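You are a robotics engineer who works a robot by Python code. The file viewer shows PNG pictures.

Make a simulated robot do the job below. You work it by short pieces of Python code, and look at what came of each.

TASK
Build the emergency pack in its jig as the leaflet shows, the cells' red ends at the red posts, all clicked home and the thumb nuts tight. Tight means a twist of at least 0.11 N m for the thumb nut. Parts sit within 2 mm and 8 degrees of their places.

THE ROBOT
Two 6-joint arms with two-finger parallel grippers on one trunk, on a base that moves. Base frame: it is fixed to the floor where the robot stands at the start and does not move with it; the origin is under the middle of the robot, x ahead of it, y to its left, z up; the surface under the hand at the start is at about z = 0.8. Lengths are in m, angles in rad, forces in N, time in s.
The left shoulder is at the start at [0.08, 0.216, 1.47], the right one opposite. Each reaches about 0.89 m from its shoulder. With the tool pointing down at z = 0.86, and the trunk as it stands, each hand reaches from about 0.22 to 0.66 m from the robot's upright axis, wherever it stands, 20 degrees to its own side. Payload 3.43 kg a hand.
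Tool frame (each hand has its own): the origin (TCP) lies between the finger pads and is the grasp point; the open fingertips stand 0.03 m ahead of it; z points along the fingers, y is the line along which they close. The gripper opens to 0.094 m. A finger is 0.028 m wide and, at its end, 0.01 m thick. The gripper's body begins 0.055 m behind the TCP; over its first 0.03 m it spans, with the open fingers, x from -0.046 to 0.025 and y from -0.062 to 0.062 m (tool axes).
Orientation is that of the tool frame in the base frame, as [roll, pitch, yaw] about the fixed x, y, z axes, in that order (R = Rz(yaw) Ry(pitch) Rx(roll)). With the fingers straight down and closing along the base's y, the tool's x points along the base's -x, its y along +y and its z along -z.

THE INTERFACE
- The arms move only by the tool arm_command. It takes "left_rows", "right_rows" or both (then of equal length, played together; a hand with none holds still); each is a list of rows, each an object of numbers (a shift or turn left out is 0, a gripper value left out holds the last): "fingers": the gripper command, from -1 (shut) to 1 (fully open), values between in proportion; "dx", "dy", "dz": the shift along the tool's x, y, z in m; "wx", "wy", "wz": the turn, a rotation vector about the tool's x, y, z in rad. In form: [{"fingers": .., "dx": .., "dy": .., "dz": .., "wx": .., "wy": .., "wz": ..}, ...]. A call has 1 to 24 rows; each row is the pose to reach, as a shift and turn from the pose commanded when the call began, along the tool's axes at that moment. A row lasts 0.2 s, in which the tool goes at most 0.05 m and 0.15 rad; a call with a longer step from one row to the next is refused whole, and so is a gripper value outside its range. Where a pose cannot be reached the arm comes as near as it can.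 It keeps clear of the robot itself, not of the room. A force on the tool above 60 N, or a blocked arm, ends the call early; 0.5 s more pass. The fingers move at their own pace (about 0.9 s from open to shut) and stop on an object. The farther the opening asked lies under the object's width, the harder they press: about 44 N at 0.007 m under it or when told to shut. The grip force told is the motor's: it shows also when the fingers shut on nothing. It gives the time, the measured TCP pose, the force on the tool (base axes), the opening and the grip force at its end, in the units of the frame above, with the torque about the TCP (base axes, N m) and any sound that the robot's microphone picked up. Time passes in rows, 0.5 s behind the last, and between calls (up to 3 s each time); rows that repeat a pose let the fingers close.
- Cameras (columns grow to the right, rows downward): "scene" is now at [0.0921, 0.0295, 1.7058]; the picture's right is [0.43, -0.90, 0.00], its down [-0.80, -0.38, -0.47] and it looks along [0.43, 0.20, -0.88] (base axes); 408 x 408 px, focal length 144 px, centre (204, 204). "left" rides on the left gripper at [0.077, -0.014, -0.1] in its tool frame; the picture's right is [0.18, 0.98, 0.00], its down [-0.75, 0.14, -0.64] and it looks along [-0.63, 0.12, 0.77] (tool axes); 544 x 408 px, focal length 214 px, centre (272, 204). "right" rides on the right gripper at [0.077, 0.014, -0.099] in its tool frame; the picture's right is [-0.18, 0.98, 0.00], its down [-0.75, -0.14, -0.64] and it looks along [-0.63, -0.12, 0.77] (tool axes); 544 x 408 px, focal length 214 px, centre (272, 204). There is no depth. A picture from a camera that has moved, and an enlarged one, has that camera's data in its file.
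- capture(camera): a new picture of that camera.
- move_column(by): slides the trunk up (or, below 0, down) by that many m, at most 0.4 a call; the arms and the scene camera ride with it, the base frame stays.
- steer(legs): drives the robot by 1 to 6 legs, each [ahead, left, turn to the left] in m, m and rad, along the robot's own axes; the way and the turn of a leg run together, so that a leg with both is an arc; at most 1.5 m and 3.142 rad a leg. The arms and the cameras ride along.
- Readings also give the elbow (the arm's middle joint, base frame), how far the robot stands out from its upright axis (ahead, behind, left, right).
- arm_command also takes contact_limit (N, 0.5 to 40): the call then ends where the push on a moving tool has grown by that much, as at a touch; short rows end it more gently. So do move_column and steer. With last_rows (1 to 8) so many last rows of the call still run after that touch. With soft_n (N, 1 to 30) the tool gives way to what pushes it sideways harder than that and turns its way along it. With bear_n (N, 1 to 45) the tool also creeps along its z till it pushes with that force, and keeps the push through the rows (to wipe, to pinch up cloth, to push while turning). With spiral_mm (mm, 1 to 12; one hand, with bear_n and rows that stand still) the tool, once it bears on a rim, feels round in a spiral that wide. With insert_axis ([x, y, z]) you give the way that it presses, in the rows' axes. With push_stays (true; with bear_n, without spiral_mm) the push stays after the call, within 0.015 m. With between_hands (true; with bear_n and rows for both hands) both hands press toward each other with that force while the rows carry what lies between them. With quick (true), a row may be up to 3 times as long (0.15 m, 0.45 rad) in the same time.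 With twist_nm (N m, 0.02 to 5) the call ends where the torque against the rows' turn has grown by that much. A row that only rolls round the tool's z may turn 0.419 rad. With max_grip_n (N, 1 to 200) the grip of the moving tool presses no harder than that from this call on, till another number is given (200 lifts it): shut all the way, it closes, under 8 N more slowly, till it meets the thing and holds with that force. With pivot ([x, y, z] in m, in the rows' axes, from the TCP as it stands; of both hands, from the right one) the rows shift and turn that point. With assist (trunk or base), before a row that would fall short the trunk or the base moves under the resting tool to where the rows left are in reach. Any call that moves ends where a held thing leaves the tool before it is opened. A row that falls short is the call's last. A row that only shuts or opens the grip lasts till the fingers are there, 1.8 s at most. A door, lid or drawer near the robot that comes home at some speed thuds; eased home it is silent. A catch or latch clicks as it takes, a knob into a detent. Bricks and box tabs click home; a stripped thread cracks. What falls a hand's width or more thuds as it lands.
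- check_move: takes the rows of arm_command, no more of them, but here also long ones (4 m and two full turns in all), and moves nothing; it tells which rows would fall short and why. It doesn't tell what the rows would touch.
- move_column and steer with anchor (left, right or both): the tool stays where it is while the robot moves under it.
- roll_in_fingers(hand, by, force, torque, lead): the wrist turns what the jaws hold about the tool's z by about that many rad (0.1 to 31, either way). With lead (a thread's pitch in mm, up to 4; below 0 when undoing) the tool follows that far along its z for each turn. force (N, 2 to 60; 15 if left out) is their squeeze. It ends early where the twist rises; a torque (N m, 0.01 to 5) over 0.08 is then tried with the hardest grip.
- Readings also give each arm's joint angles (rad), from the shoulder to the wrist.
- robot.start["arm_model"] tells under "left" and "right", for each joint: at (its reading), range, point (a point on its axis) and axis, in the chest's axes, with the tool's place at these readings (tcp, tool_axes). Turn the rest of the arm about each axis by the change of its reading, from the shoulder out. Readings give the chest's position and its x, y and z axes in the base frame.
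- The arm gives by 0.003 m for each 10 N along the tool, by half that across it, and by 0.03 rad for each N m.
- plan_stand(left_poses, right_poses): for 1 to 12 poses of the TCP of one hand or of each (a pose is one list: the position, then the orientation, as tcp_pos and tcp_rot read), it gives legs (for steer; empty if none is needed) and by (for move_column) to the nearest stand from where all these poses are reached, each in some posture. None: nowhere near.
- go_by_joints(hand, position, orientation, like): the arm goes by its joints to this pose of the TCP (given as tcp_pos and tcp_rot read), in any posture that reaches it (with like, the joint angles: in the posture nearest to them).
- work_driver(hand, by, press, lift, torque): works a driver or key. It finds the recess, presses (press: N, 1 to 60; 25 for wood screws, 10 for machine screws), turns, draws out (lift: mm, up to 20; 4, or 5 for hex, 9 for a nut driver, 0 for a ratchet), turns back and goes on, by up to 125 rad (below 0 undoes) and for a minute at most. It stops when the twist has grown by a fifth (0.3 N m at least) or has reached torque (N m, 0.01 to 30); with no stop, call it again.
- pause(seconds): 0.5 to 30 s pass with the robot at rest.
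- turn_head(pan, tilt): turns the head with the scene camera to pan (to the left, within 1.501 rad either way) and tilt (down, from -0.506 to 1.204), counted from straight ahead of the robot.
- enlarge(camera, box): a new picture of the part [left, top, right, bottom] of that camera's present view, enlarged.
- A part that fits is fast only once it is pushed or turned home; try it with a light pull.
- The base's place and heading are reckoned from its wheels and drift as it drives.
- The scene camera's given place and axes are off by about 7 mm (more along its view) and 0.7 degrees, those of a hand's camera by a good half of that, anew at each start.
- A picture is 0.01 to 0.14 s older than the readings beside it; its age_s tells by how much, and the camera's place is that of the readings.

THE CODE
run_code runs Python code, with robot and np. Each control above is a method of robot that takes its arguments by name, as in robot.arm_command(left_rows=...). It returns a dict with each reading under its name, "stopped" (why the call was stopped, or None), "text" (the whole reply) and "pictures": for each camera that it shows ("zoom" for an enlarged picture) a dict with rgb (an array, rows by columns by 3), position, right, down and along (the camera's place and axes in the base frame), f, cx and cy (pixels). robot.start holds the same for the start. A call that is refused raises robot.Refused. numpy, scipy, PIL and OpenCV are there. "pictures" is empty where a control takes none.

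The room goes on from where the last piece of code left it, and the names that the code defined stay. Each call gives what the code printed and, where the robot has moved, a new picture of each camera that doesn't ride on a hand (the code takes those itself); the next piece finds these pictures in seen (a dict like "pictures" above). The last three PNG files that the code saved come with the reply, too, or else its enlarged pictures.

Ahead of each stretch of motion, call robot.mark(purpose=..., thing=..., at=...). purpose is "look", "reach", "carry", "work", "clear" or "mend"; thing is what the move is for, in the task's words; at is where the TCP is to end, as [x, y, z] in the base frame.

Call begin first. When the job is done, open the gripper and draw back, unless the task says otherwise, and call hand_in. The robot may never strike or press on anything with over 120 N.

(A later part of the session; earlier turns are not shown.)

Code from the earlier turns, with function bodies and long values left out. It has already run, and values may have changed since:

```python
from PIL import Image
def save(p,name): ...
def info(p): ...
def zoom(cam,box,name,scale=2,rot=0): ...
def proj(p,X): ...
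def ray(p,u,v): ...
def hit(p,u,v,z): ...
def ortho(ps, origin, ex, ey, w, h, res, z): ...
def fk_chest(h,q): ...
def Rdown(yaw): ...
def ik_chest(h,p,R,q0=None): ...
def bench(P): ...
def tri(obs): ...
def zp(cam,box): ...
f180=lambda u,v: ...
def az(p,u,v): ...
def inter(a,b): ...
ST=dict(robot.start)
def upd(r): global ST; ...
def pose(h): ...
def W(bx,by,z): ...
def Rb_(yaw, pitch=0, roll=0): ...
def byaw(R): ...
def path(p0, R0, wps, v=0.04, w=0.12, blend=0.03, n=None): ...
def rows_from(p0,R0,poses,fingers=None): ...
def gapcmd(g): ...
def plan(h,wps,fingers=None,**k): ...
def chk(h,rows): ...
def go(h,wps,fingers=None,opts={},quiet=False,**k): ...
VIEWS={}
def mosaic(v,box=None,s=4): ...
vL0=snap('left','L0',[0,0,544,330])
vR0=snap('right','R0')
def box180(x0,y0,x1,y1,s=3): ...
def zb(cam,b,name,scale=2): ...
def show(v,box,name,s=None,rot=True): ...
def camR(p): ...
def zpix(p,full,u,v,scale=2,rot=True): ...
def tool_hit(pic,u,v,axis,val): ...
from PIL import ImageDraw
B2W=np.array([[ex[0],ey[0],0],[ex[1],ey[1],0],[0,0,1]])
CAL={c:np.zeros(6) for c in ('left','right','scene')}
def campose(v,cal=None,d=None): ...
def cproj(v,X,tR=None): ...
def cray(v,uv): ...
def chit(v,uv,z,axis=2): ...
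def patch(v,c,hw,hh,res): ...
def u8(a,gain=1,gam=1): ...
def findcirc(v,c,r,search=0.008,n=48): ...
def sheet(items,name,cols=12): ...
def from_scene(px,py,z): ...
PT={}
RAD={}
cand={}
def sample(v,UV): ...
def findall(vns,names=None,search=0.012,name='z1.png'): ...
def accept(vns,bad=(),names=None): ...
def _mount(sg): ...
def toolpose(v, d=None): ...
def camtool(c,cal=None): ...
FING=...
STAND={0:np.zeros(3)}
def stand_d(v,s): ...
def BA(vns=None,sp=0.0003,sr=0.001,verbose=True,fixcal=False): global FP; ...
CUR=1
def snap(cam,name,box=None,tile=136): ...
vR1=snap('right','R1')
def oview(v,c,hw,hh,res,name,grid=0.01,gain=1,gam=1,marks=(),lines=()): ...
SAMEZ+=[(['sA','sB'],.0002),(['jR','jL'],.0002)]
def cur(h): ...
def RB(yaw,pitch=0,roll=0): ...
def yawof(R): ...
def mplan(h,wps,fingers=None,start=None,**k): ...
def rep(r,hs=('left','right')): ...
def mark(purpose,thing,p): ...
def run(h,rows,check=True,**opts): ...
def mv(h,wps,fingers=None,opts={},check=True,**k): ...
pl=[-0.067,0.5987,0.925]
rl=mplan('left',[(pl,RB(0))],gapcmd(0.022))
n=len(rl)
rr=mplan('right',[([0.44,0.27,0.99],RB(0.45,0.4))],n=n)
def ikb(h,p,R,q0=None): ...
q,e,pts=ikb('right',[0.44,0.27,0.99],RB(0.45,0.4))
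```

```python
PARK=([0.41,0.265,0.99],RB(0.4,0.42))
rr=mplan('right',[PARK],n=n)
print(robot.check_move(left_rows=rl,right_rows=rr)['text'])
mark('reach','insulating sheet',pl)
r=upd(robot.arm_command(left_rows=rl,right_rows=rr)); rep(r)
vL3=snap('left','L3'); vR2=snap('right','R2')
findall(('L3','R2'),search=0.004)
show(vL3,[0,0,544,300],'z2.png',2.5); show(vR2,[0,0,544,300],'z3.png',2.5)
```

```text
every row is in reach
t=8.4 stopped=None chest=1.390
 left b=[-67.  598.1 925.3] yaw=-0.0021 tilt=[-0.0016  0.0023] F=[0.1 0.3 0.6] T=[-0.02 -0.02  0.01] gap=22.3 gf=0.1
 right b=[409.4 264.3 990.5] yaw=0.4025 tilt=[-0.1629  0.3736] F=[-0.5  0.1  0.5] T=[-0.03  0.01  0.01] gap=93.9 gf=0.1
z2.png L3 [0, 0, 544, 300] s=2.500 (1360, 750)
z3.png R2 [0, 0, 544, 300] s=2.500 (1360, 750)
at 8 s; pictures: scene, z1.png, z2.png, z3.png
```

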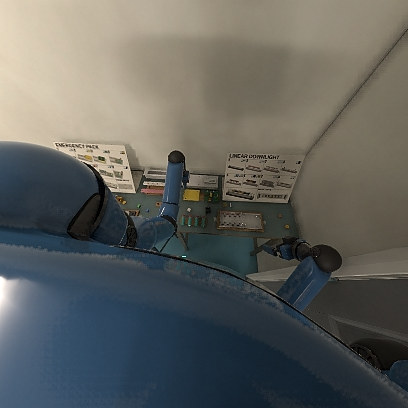

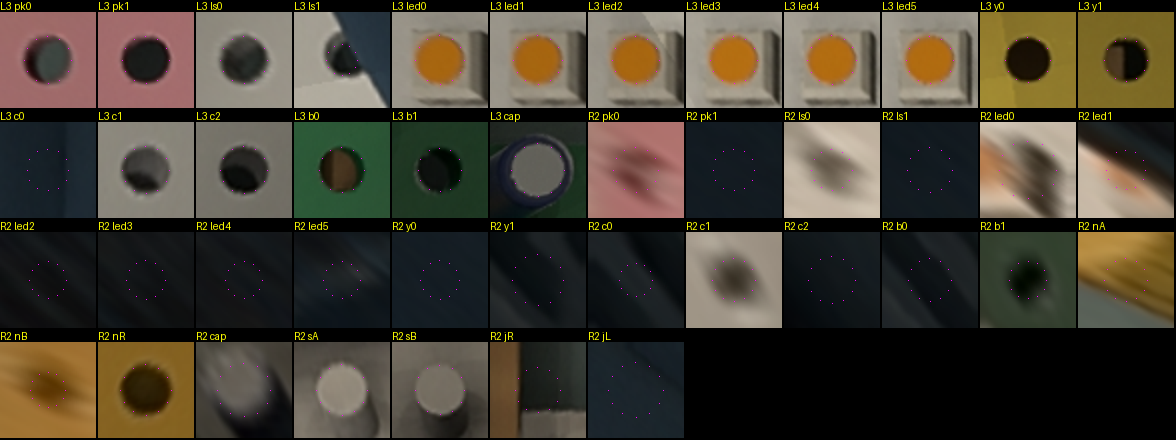

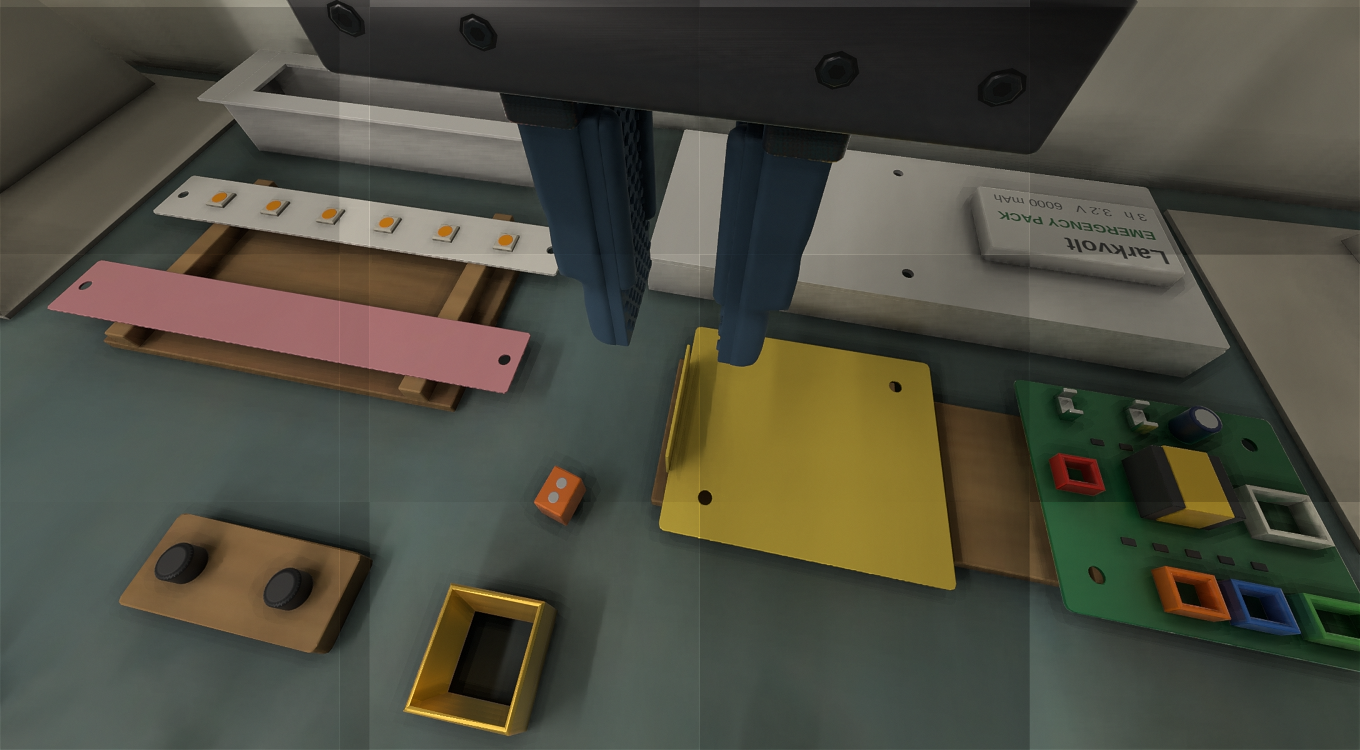

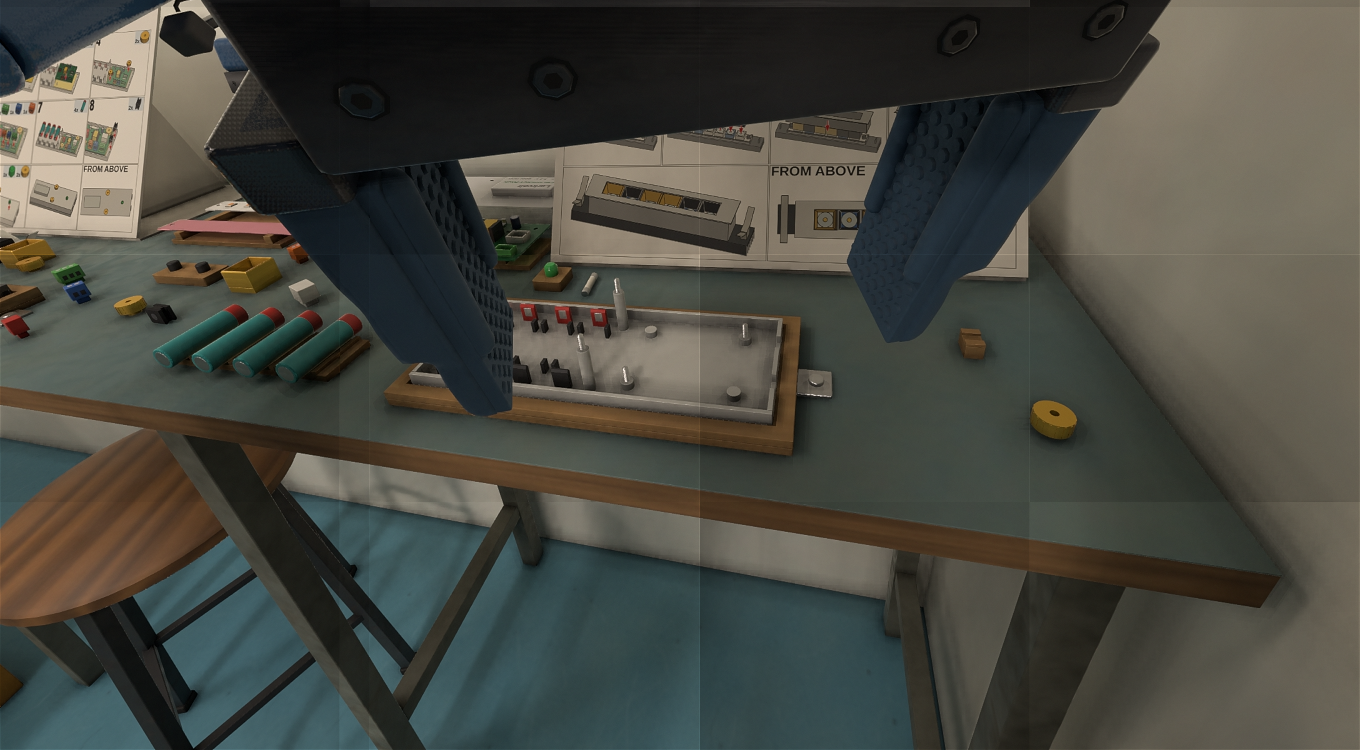

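```python
accept(('L3',),{('L3','ls1'),('L3','c0')}); accept(('R2',),names=['nR','sA','sB'])
def more(v,box):
    v['tiles'].append(zp(v['cam'],[int(round(x)) for x in box]))
def pshow(v,c,half,name,s=None,fresh=False,gain=1,gam=1,marks=(),lines=(),asp=0.75):
    # upright crop round pixel c with a labelled pixel grid
    box=[c[0]-half,c[1]-half*asp,c[0]+half,c[1]+half*asp]; s=s or 500/half
    if fresh:
        H,Wd=v['full']['rgb'].shape[:2]; hh=max(half,Wd/12); x0=np.clip(c[0]-hh,0,Wd-2*hh); y0=np.clip(c[1]-hh*H/Wd,0,H-2*hh*H/Wd); more(v,[x0,y0,x0+2*hh,y0+2*hh*H/Wd])
    sg=1 if v['cam']=='scene' else -1
    n,m=int(2*half*s),int(2*half*asp*s)
    U,V=np.meshgrid(c[0]+sg*((np.arange(n)+.5)/s-half),c[1]+sg*((np.arange(m)+.5)/s-half*asp))
    I=Image.fromarray(u8(sample(v,np.stack([U,V],-1)),gain,gam)); D=ImageDraw.Draw(I)
    to=lambda uv:(((uv[0]-c[0])*sg+half)*s,((uv[1]-c[1])*sg+half*asp)*s)
    for mk in marks:
        x,y=to(cproj(v,mk)); D.ellipse([x-2,y-2,x+2,y+2],outline=(255,0,255))
    for L in lines: D.line([to(cproj(v,a)) for a in L],fill=(255,0,255))
    if name: I.save(name)
    f=lambda x,y:np.array([c[0]+sg*(x/s-half),c[1]+sg*(y/s-half*asp)]); f.img=I
    return f
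fa=pshow(vL3,(275,180),45,'z1.png',fresh=True,gam=.7)
fb=pshow(vR2,(345,150),45,'z2.png',fresh=True,gam=.7)
fc=pshow(vR2,(190,182),45,'z3.png',fresh=True,gam=.7)
```

```text
at 8 s; pictures: z1.png, z2.png, z3.png
```

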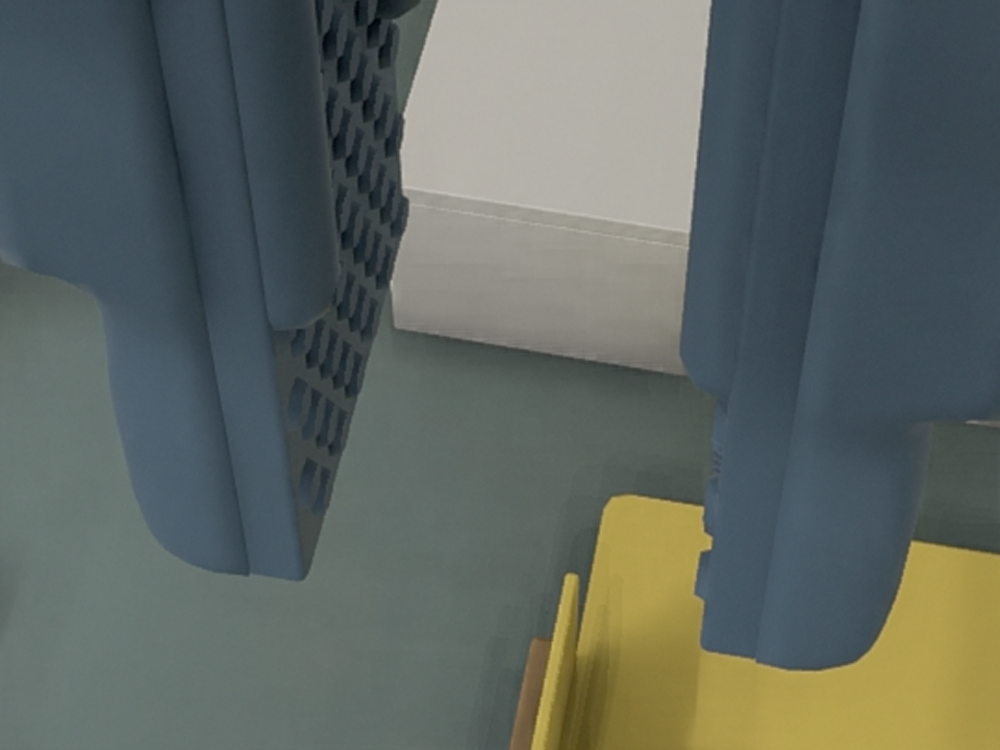

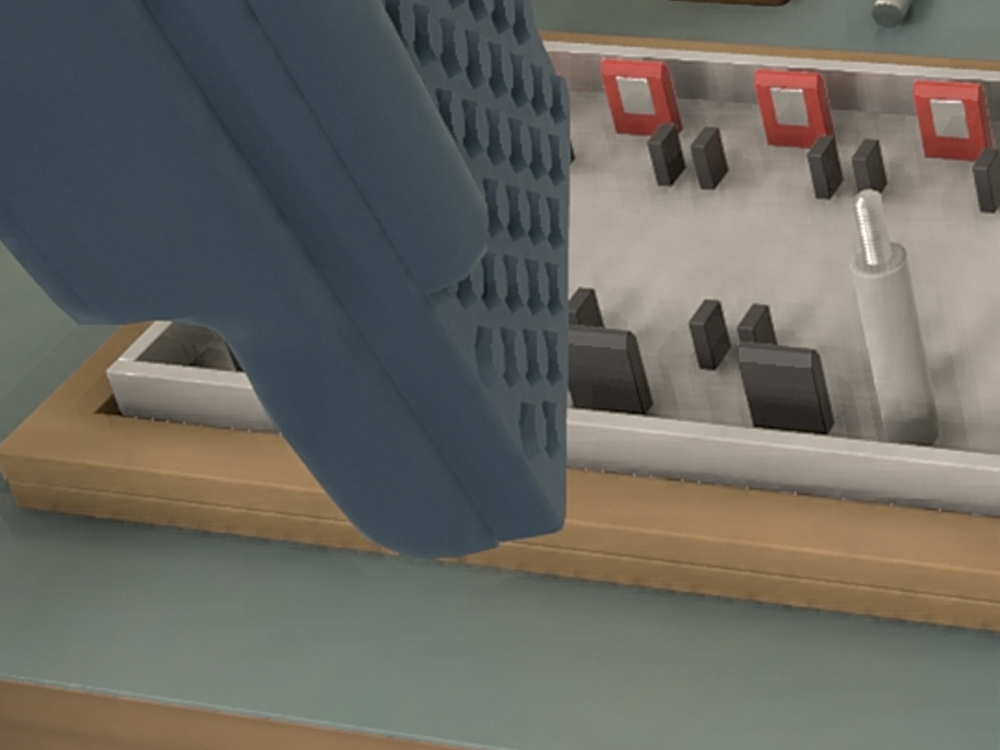

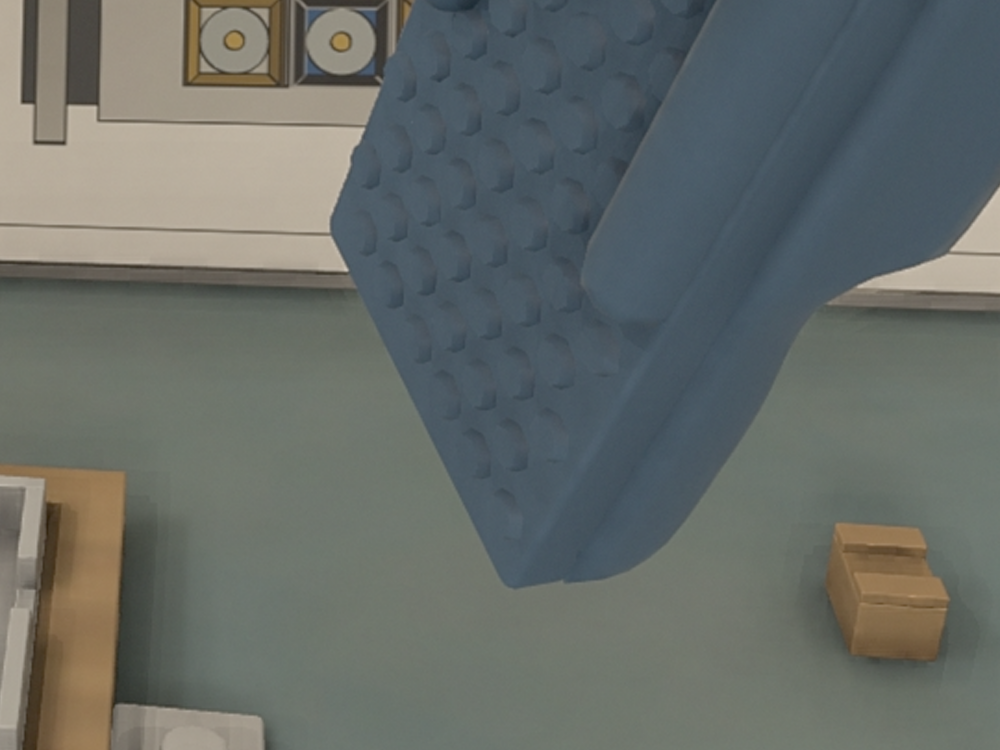

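```python
FING+=[('left',fa(305,580),1,1,.0223),('left',fa(408,215),-1,1,.0223),('left',fa(701,647),1,-1,.0223),
       ('right',fb(565,530),1,1,.094),('right',fb(569,105),-1,1,.094),('right',fc(508,588),1,-1,.094),('right',fc(330,225),-1,-1,.094)]
BA()
for n in ('y0','y1','b0','b1','c0','c1','c2','sA','sB','nB','nR','jR'): print(n,np.round(PT[n]*1000,1),end='; ')
def opix(v,x,y,z): return cproj(v,np.array([x,y,z])/1000)
def mtri(obs):
    A=np.zeros((3,3)); b=np.zeros(3); rs=[cray(v,uv) for v,uv in obs]
    for t,d in rs: M=np.eye(3)-np.outer(d,d); A+=M; b+=M@t
    X=np.linalg.solve(A,b); return X,np.round([np.linalg.norm(np.cross(X-t,d))*1000 for t,d in rs],2)
print(np.round(toolpose(vL3,vL3['d'])[0]*1000,1))
_=oview(vL3,[-0.067,0.598,0.8355],0.03,0.03,0.0001,'z1.png',gain=1.3)
_=oview(vR0,[-0.067,0.598,0.8355],0.03,0.03,0.0001,'z2.png',gain=1.3)
```

```text
left [ 0.9 -3.6 -1.3 -1.4 -3.4 -1.7] +- [0.2 0.4 0.8 1.6 0.8 0.9]
right [ 4.9  0.2  5.7 -2.6 -2.6  3.5] +- [0.2 0.5 0.7 1.7 1.1 1. ]
scene [-1.5 -0.8  4.7  7.1  7.   3.5] +- [1.8 2.5 1.  2.7 1.8 1.1]
FP [13.8  1.  29.8] fing [[0.6, -0.3], [-0.0, 0.1], [-0.2, 0.4], [-0.3, 0.5], [0.2, 0.1], [0.5, -0.5], [-0.3, 0.0], [-0.4, 0.1], [-0.4, 0.2], [0.3, -0.2], [0.4, -0.2]] stands {1: [1.1, -0.1, 0.3]}
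L0 13 n [ 0.1 -0.  -0.1 -0.2 -0.3 -0.7] med 0.04 []
L1 7 n [ 0.1 -0.1  0.1  0.1 -0.3 -0.8] med 0.06 []
L2 7 n [-0.3  0.1  0.2  0.6  0.9  0.9] med 0.04 []
L3 16 n [ 0.4 -0.1 -0.3 -0.8 -0.3  0.1] med 0.03 []
R0 13 n [-0.3  0.2 -0.   0.3  0.3  0.5] med 0.03 []
R1 9 n [-0.1 -0.1  0.3 -0.  -0.1  0.3] med 0.03 []
R2 3 n [ 0.1  0.1 -0.1 -0.1  0.1 -0.8] med 0.09 []
S1 19 n [ 0.  -0.   0.  -0.  -0.4 -0.1] med 0.14 []
S2 18 n [-0.   0.  -0.   0.1  0.3 -0. ] med 0.17 []
y0 [-52.5 570.9 816.9]; y1 [ 17.6 626.8 817. ]; b0 [ 77.7 570.6 817.8]; b1 [147.9 626.4 818. ]; c0 [-51.7 714.1 826.9]; c1 [ 24.9 747.1 826.9]; c2 [ 24.  679.  826.8]; sA [320.3 470.8 814.5]; sB [390.3 414.6 814.4]; nB [-443.1  514.2  813.3]; nR [568.6 423.6 813.3]; jR [428.5 445.  815. ]; [-66.2 597.7 925. ]
z1.png L3 x0=-97.0 y0=628.0 mm, 0.100 mm/px, z=835.5 cam [ -52.4  516.9 1023.1]
z2.png R0 x0=-97.0 y0=628.0 mm, 0.100 mm/px, z=835.5 cam [ 114.4  463.7 1160.5]
at 8 s; pictures: z1.png, z2.png
```

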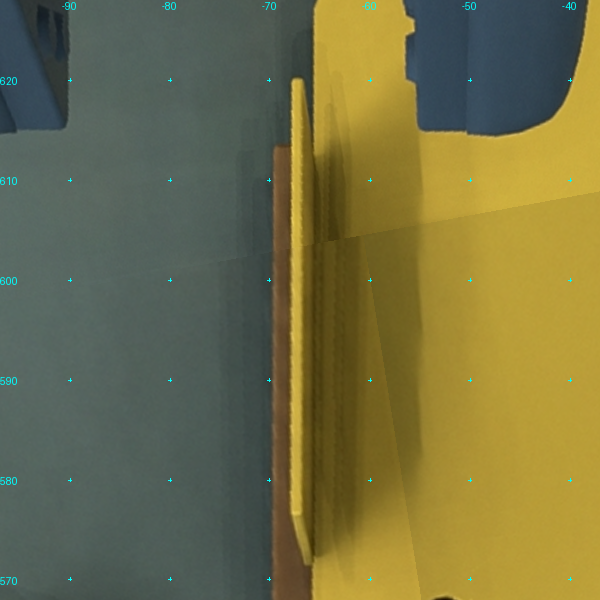

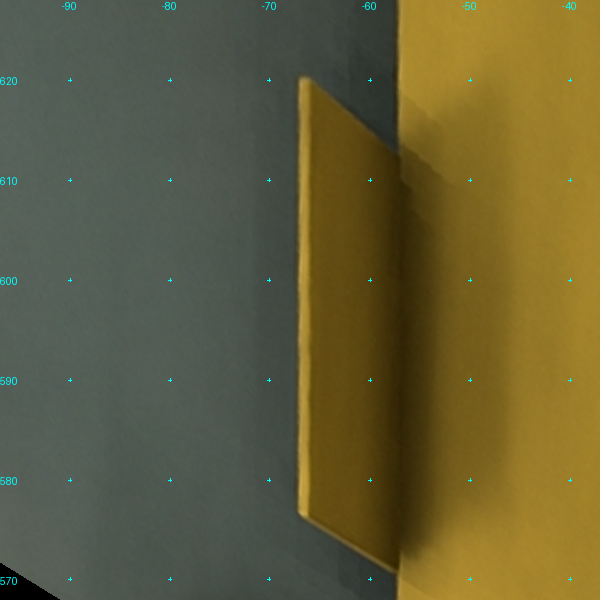

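```python
def tp(v): return toolpose(v,v['d'])
def grab(h,p,R,start=None,force=40,via=(),v=0.03,pre=None,**k):
    rows=mplan(h,list(via)+[(p,R)],pre,start=start,v=v,**k)
    last=dict(rows[-1]); last.pop('fingers',None)
    rows=rows+[dict(last),dict(last,fingers=-1.0)]
    return run(h,rows,max_grip_n=force)
p=[-0.0673,0.599,0.851]
mark('reach','insulating sheet',p)
r=grab('left',p,RB(-0.001),start=tp(vL3),force=35)
vL4=snap('left','L4')
show(vL4,[100,0,400,225],'z1.png',4)
findall(('L4',),search=0.003,name='z2.png')
```

```text
t=14.7 stopped=None chest=1.390
 left b=[-66.3 599.6 852.1] yaw=-0.0015 tilt=[-0.0006 -0.0022] F=[ 0.1 -0.3  0.2] T=[-0.   -0.03 -0.01] gap=0.4 gf=13.4
z1.png L4 [100, 0, 400, 225] s=4.000 (1200, 900)
at 15 s; pictures: scene, z1.png, z2.png
```

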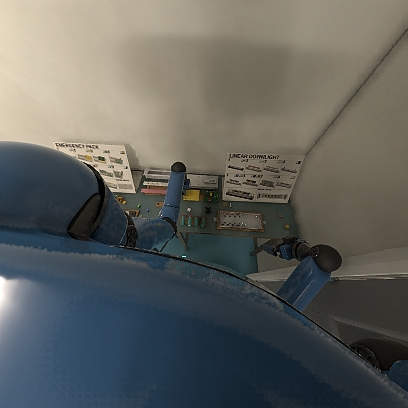

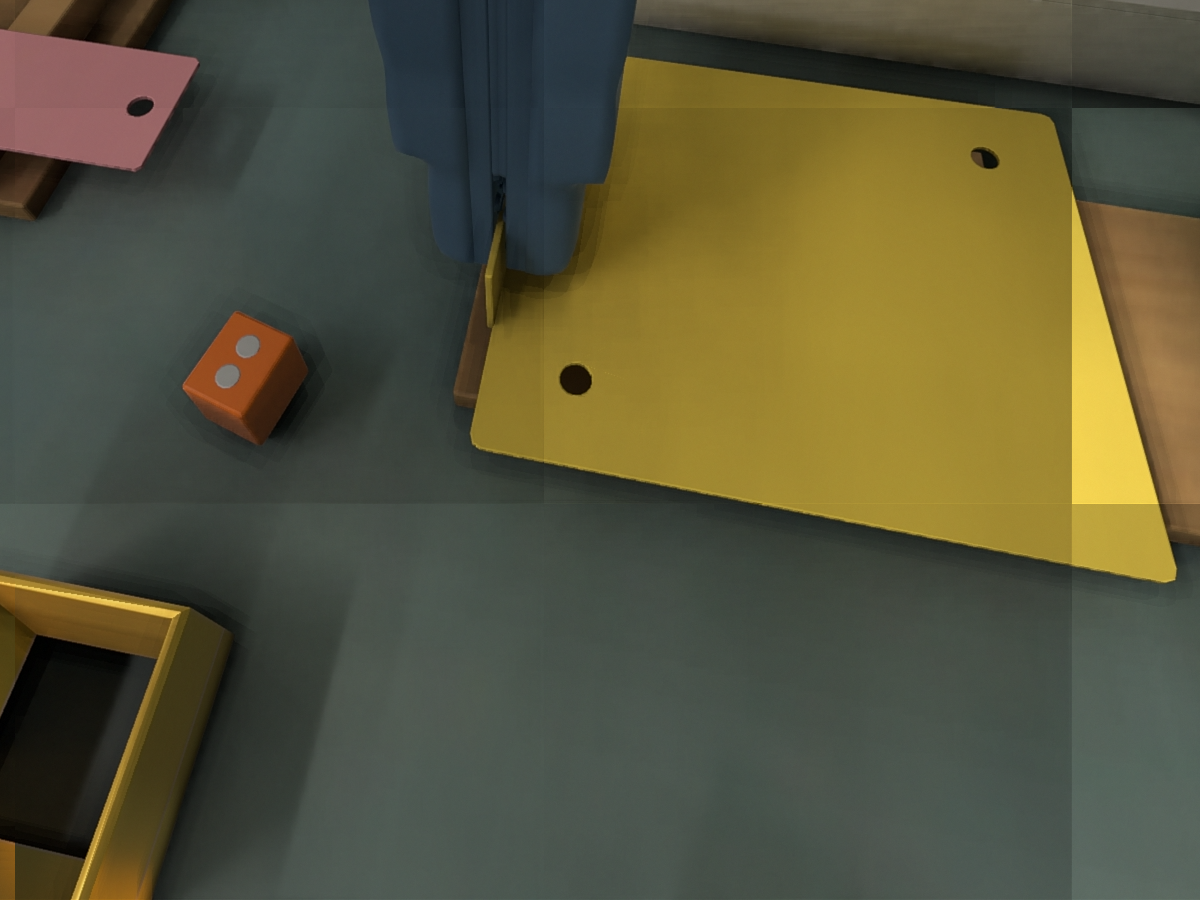

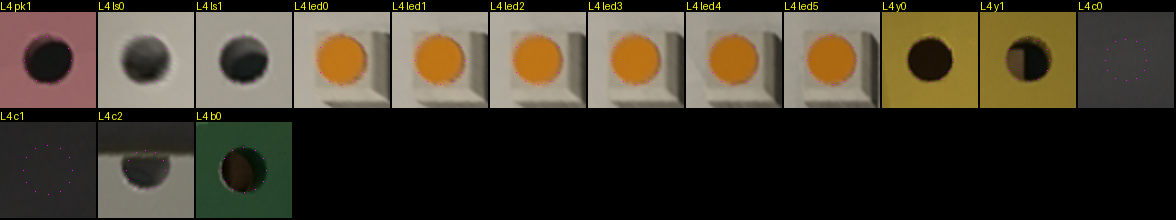

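```python
accept(('L4',),names=['pk1','ls0','ls1']+['led%d'%i for i in range(6)]+['b0'])
BA(verbose=False); print(np.round(vL4['n']*1000,1),np.round(CAL['left']*1000,1))
def intool(v,X):
    p,R=tp(v); return R.T@(np.asarray(X)-p)
hs={}
for n in ('y0','y1'):
    X=chit(vL4,cand['L4',n]['uv'],PT[n][2]); hs[n]=intool(vL4,X); print(n,np.round(X*1000,2),np.round(PT[n]*1000,2),np.round(hs[n]*1000,2),cand['L4',n]['r'])
print(np.round(PT['sA']*1000,1),np.round(PT['sB']*1000,1))
f1=pshow(vR2,cproj(vR2,[0.345,0.445,0.825]),45,'z1.png',fresh=True,gam=.8)
_=oview(vR1,[0.35,0.443,PT['sA'][2]],0.075,0.055,0.000125,'z2.png',gain=1.3)
_=oview(vR2,[0.35,0.443,PT['sA'][2]],0.075,0.055,0.000125,'z3.png',gain=1.3)
```

```text
[-0.6  0.  -0.5 -0.4  0.1  0.2] [ 1.  -3.7 -1.2 -1.2 -4.1 -2. ]
y0 [-52.37 570.79 817.25] [-52.4  570.77 817.25] [ 28.68 -14.81  34.43] 0.002488700862748402
y1 [ 17.76 626.62 817.38] [ 17.73 626.6  817.38] [-27.23 -84.87  34.11] 0.0024693633891397135
[320.2 470.8 814.7] [390.1 414.7 814.5]
z2.png R1 x0=275.0 y0=498.0 mm, 0.125 mm/px, z=814.7 cam [ 204.8  464.3 1080.6]
z3.png R2 x0=275.0 y0=498.0 mm, 0.125 mm/px, z=814.7 cam [ 434.8  160.8 1048.1]
at 15 s; pictures: z1.png, z2.png, z3.png
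```

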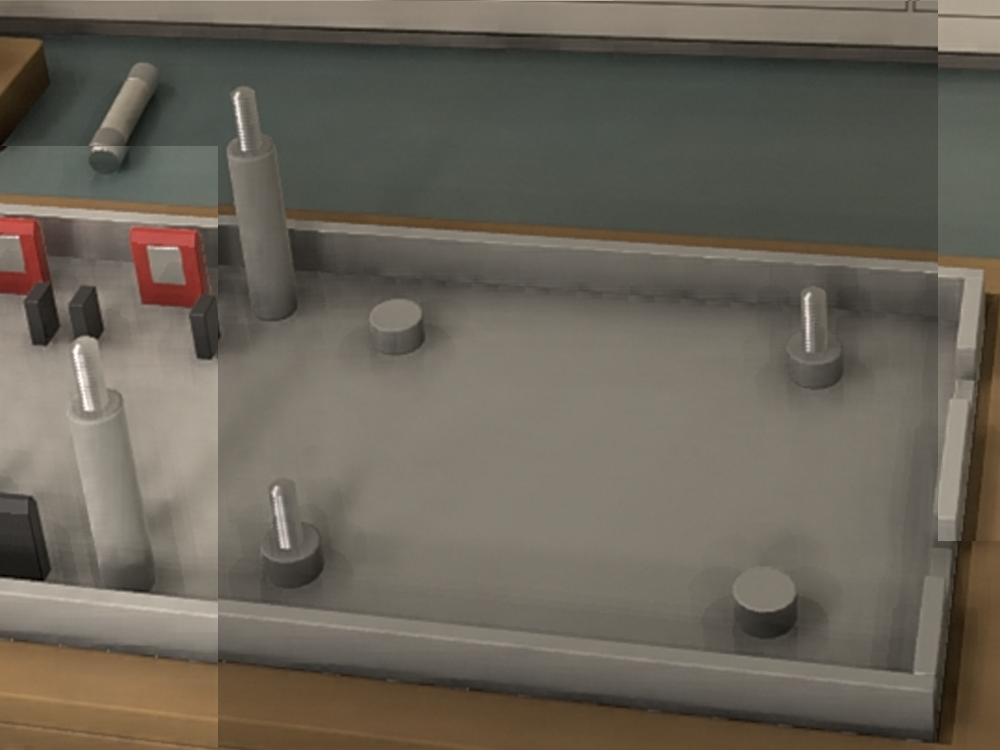

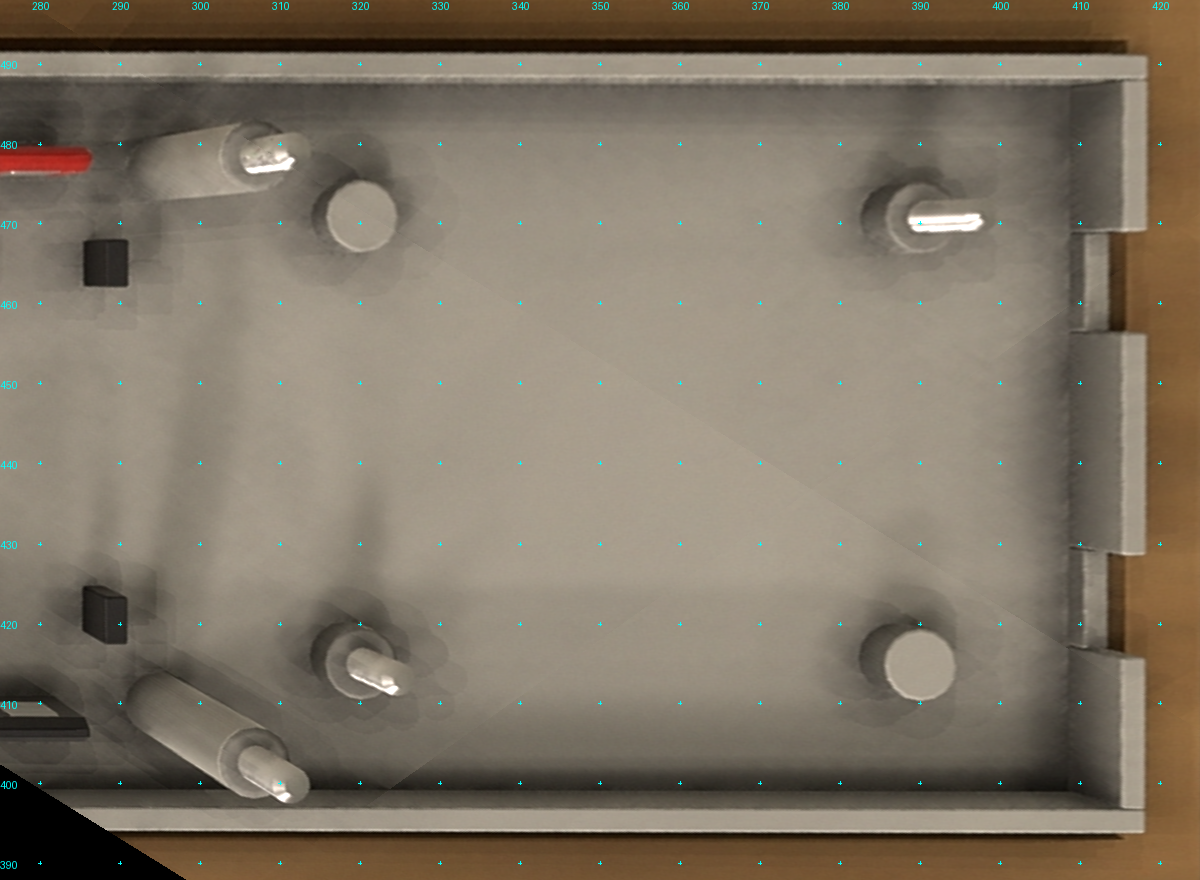

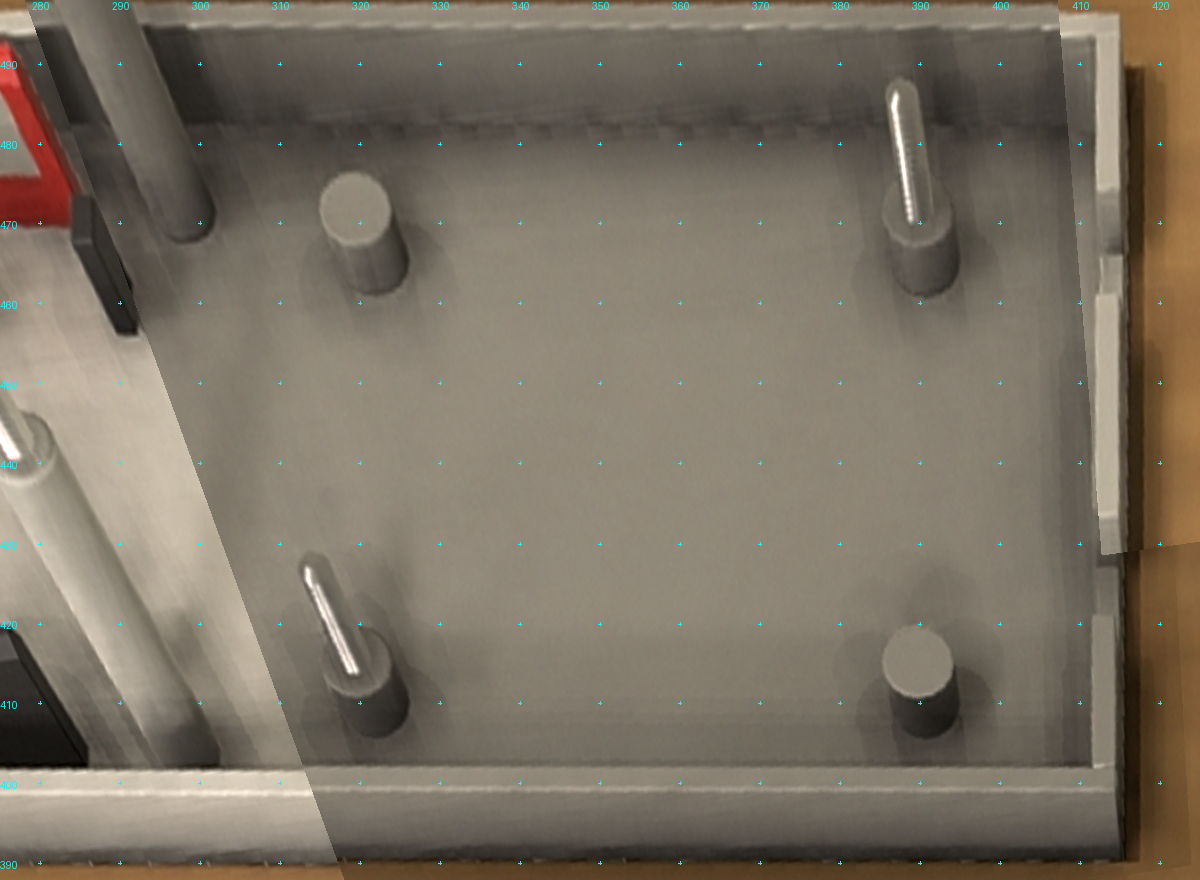

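```python
vR2['tiles'].pop()
def trayframe():
    c=(PT['sA']+PT['sB'])/2; d=PT['sB']-PT['sA']; a=np.arctan2(d[1],d[0])+np.arctan2(56,70); return c,a
def TR(x,y,z=0):
    c,a=trayframe(); return c+np.array([x*np.cos(a)-y*np.sin(a),x*np.sin(a)+y*np.cos(a),z])/1000
def fitpose(loc,tgt,yaw0=0.0):
    loc=np.array(loc); tgt=np.array(tgt); R=RB(yaw0); q=loc@R.T; a=q-q.mean(0); b=tgt-tgt.mean(0)
    dy=np.arctan2((a[:,0]*b[:,1]-a[:,1]*b[:,0]).sum(),(a[:,:2]*b[:,:2]).sum()); R=RB(yaw0+dy)
    return tgt.mean(0)-R@loc.mean(0),R
pS,RS=fitpose([hs['y0'],hs['y1']],[TR(-35,-28,1),TR(35,28,1)]); print(np.round(pS*1000,1),yawof(RS))
for n in ('y0','y1'): RAD.pop(n)
p0,R0=cur('left')
hov=pS+[0,0,0.072]
mark('carry','insulating sheet',pS)
r=mv('left',[(p0+[0,0,0.06],R0),(hov,RS)],v=0.04,blend=0.025)
vL5=snap('left','L5')
PT['st0']=TR(-35,-28); RAD['st0']=.0043
findall(('L5',),search=0.003,name='z2.png')
show(vL5,[60,0,460,260],'z1.png',3)
```

```text
[305.3 443.5 849.9] -0.0005421069988816663
t=17.9 stopped=None chest=1.390
 left b=[305.3 442.  920.3] yaw=0.0003 tilt=[ 0.0013 -0.0001] F=[0.  0.1 0.2] T=[-0.03 -0.01  0.01] gap=0.4 gf=13.1
z1.png L5 [60, 0, 460, 260] s=3.000 (1200, 780)
at 18 s; pictures: scene, z2.png, z1.png
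```

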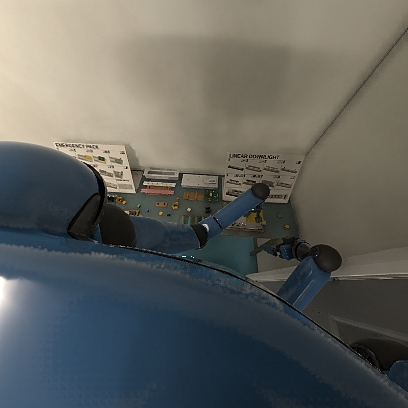

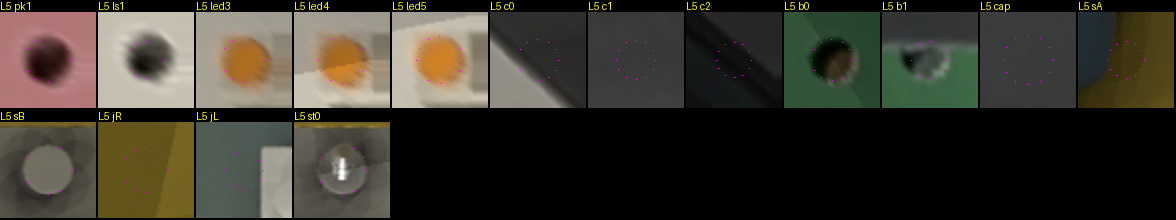

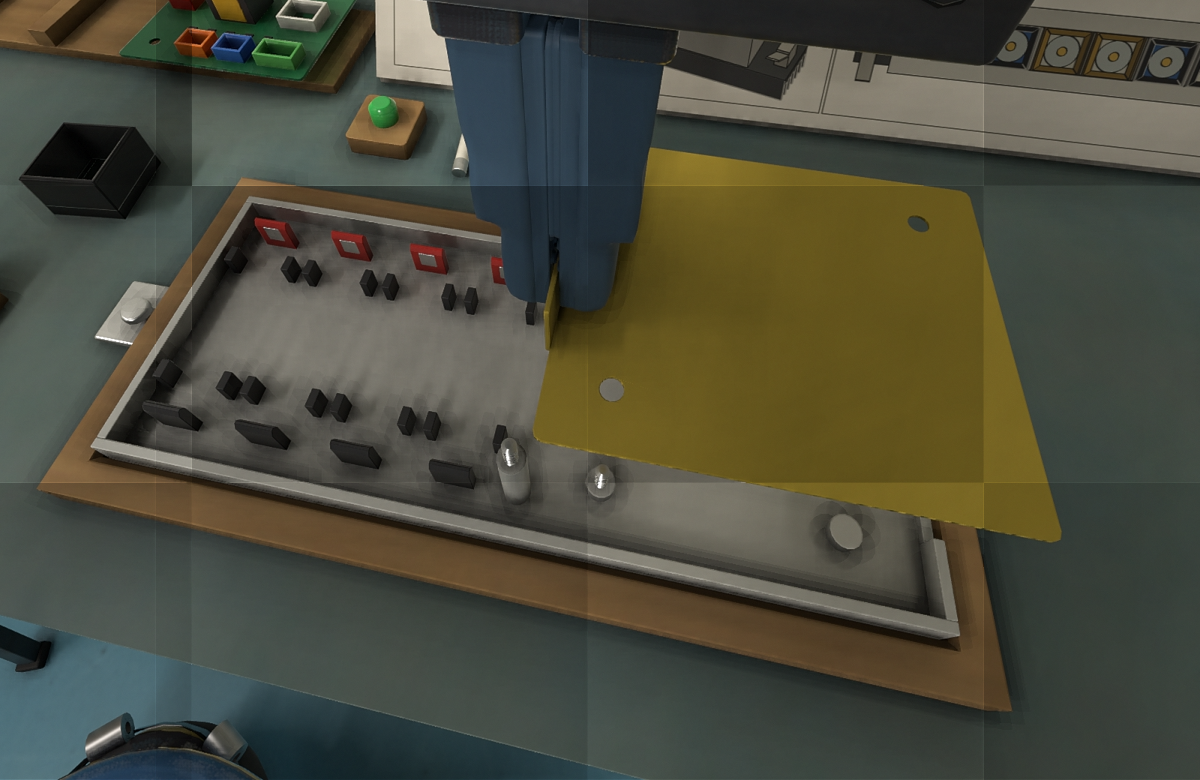

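```python
for vn in ('R0','R1','R2'):
    cand[vn,'st0']=findcirc(VIEWS[vn],PT['st0'],.0043,.001)
print({vn:np.round(cand[vn,'st0']['X']*1000,1) for vn in ('R0','R1','R2','L5')},np.round(cand['L5','sB']['X']*1000,1),np.round(PT['sB']*1000,1),np.round(PT['st0']*1000,1))
accept(('L5',),names=['pk1','ls1','led3','led5','b0','sB','st0']); accept(('R1',),names=['st0'])
SAMEZ[-2]=(['sA','sB','st0'],.0001)
BA()
def intool_circ(v,loc,r,search=0.002):
    p,R=tp(v); o=findcirc(v,p+R@np.array(loc),r,search); return intool(v,o['X']),o
for n in hs:
    l,o=intool_circ(vL5,hs[n],.0025); print(n,np.round(l*1000,2),np.round(hs[n]*1000,2),np.round(o['X']*1000,1))
print(np.round(TR(-35,-28)*1000,1),np.round(PT['st0']*1000,1),np.round(TR(35,28)*1000,1),np.round(tp(vL5)[0]*1000,1))
```

```text
{'R0': array([320.1, 414.9, 814.6]), 'R1': array([319.9, 414.9, 814.6]), 'R2': array([320.7, 413.8, 814.6]), 'L5': array([321.3, 413.5, 814.6])} [391.2 413.4 814.5] [390.1 414.7 814.5] [320.1 414.8 814.6]
left [ 1.  -3.6 -1.1 -2.  -4.2 -1.2] +- [0.2 0.4 0.7 1.3 0.7 0.7]
right [ 4.9  0.4  5.6 -1.9 -3.1  3.9] +- [0.2 0.4 0.7 1.4 1.  0.9]
scene [-1.7 -1.   4.3  7.   7.5  4.3] +- [1.6 2.4 0.9 2.5 1.7 1. ]
FP [13.8  0.9 29.5] fing [[0.7, -0.4], [0.0, 0.0], [-0.4, 0.3], [-0.5, 0.5], [0.0, -0.0], [0.4, -0.6], [-0.3, -0.0], [-0.3, 0.1], [-0.3, 0.2], [0.6, -0.1], [0.6, -0.2]] stands {1: [1.1, -0.1, 0.6]}
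L0 13 n [ 0.1 -0.1  0.  -0.2 -0.3 -0.8] med 0.03 []
L1 7 n [ 0.1 -0.1  0.1  0.3 -0.5 -0.8] med 0.05 []
L2 7 n [-0.2  0.1  0.1  0.7  0.6  0.6] med 0.05 []
L3 16 n [ 0.8 -0.2 -0.  -1.  -0.2 -0.1] med 0.04 []
L4 10 n [-0.6 -0.  -0.6 -0.7 -0.1 -0.1] med 0.03 []
L5 7 n [-0.4  0.3  0.3  1.   1.1  0.8] med 0.08 []
R0 13 n [-0.3  0.2 -0.   0.5  0.1  0.4] med 0.03 []
R1 10 n [ 0.2 -0.2  0.4  0.  -0.2  0.1] med 0.04 []
R2 3 n [ 0.2  0.  -0.2 -0.6 -0.4 -1.1] med 0.07 []
S1 19 n [ 0.  -0.   0.   0.  -0.4  0.1] med 0.14 []
S2 18 n [-0.   0.  -0.   0.1  0.3 -0.2] med 0.14 []
y0 [ 28.45 -14.73  34.43] [ 28.68 -14.81  34.43] [319.6 414.1 886.2]
y1 [-27.39 -84.79  34.11] [-27.23 -84.87  34.11] [389.6 470.  886.6]
[320.6 414.6 814.2] [320.5 414.5 814.2] [390.8 470.4 814.2] [304.8 442.4 920.7]
at 18 s; pictures: none, as the robot has not moved
```

```python
hs={n:intool_circ(vL5,hs[n],.0025)[0] for n in hs}
pS,RS=fitpose([hs['y0'],hs['y1']],[TR(-35,-28,1),TR(35,28,1)]); print(np.round(pS*1000,1),yawof(RS))
r=mv('left',[(pS+[0,0,0.05],RS),(pS+[0,0,0.0155],RS)],start=tp(vL5),v=0.02,blend=0.005)
vL6=snap('left','L6',[100,0,420,220])
p,R=tp(vL6)
def circ(c,r,n=24): return [np.array(c)+[r*np.cos(a),r*np.sin(a),0] for a in np.linspace(0,2*np.pi,n+1)]
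a=pshow(vL6,cproj(vL6,p+R@hs['y0']),20,None,s=12,fresh=True,marks=[TR(-35,-28,10.5)]); b=pshow(vL6,cproj(vL6,p+R@hs['y1']),20,None,s=12,fresh=True,marks=[TR(35,28,10.5)])
def hcat(ims,name):
    S=Image.new('RGB',(sum(i.width+4 for i in ims),max(i.height for i in ims))); x=0
    for i in ims: S.paste(i,(x,0)); x+=i.width+4
    S.save(name)
hcat([a.img,b.img],'z1.png')
def obsv(name='Rx',c=[0.345,0.445,0.825],half=45,png='z2.png',**k):
    v=snap('right',name,[0,0,0,0]); v['d']=v['d']+vR2['n']*0
    return v,pshow(v,cproj(v,c),half,png,fresh=True,gam=.8,**k)
_=obsv()
```

```text
[305.9 443.1 849.5] -0.0010163419776443618
t=19.1 stopped=None chest=1.390
 left b=[303.9 444.3 864.4] yaw=0.0010 tilt=[ 0.0008 -0.0014] F=[0.3 0.2 0.2] T=[ 0.01 -0.01  0.01] gap=0.4 gf=13.5
at 19 s; pictures: scene, z1.png, z2.png
```

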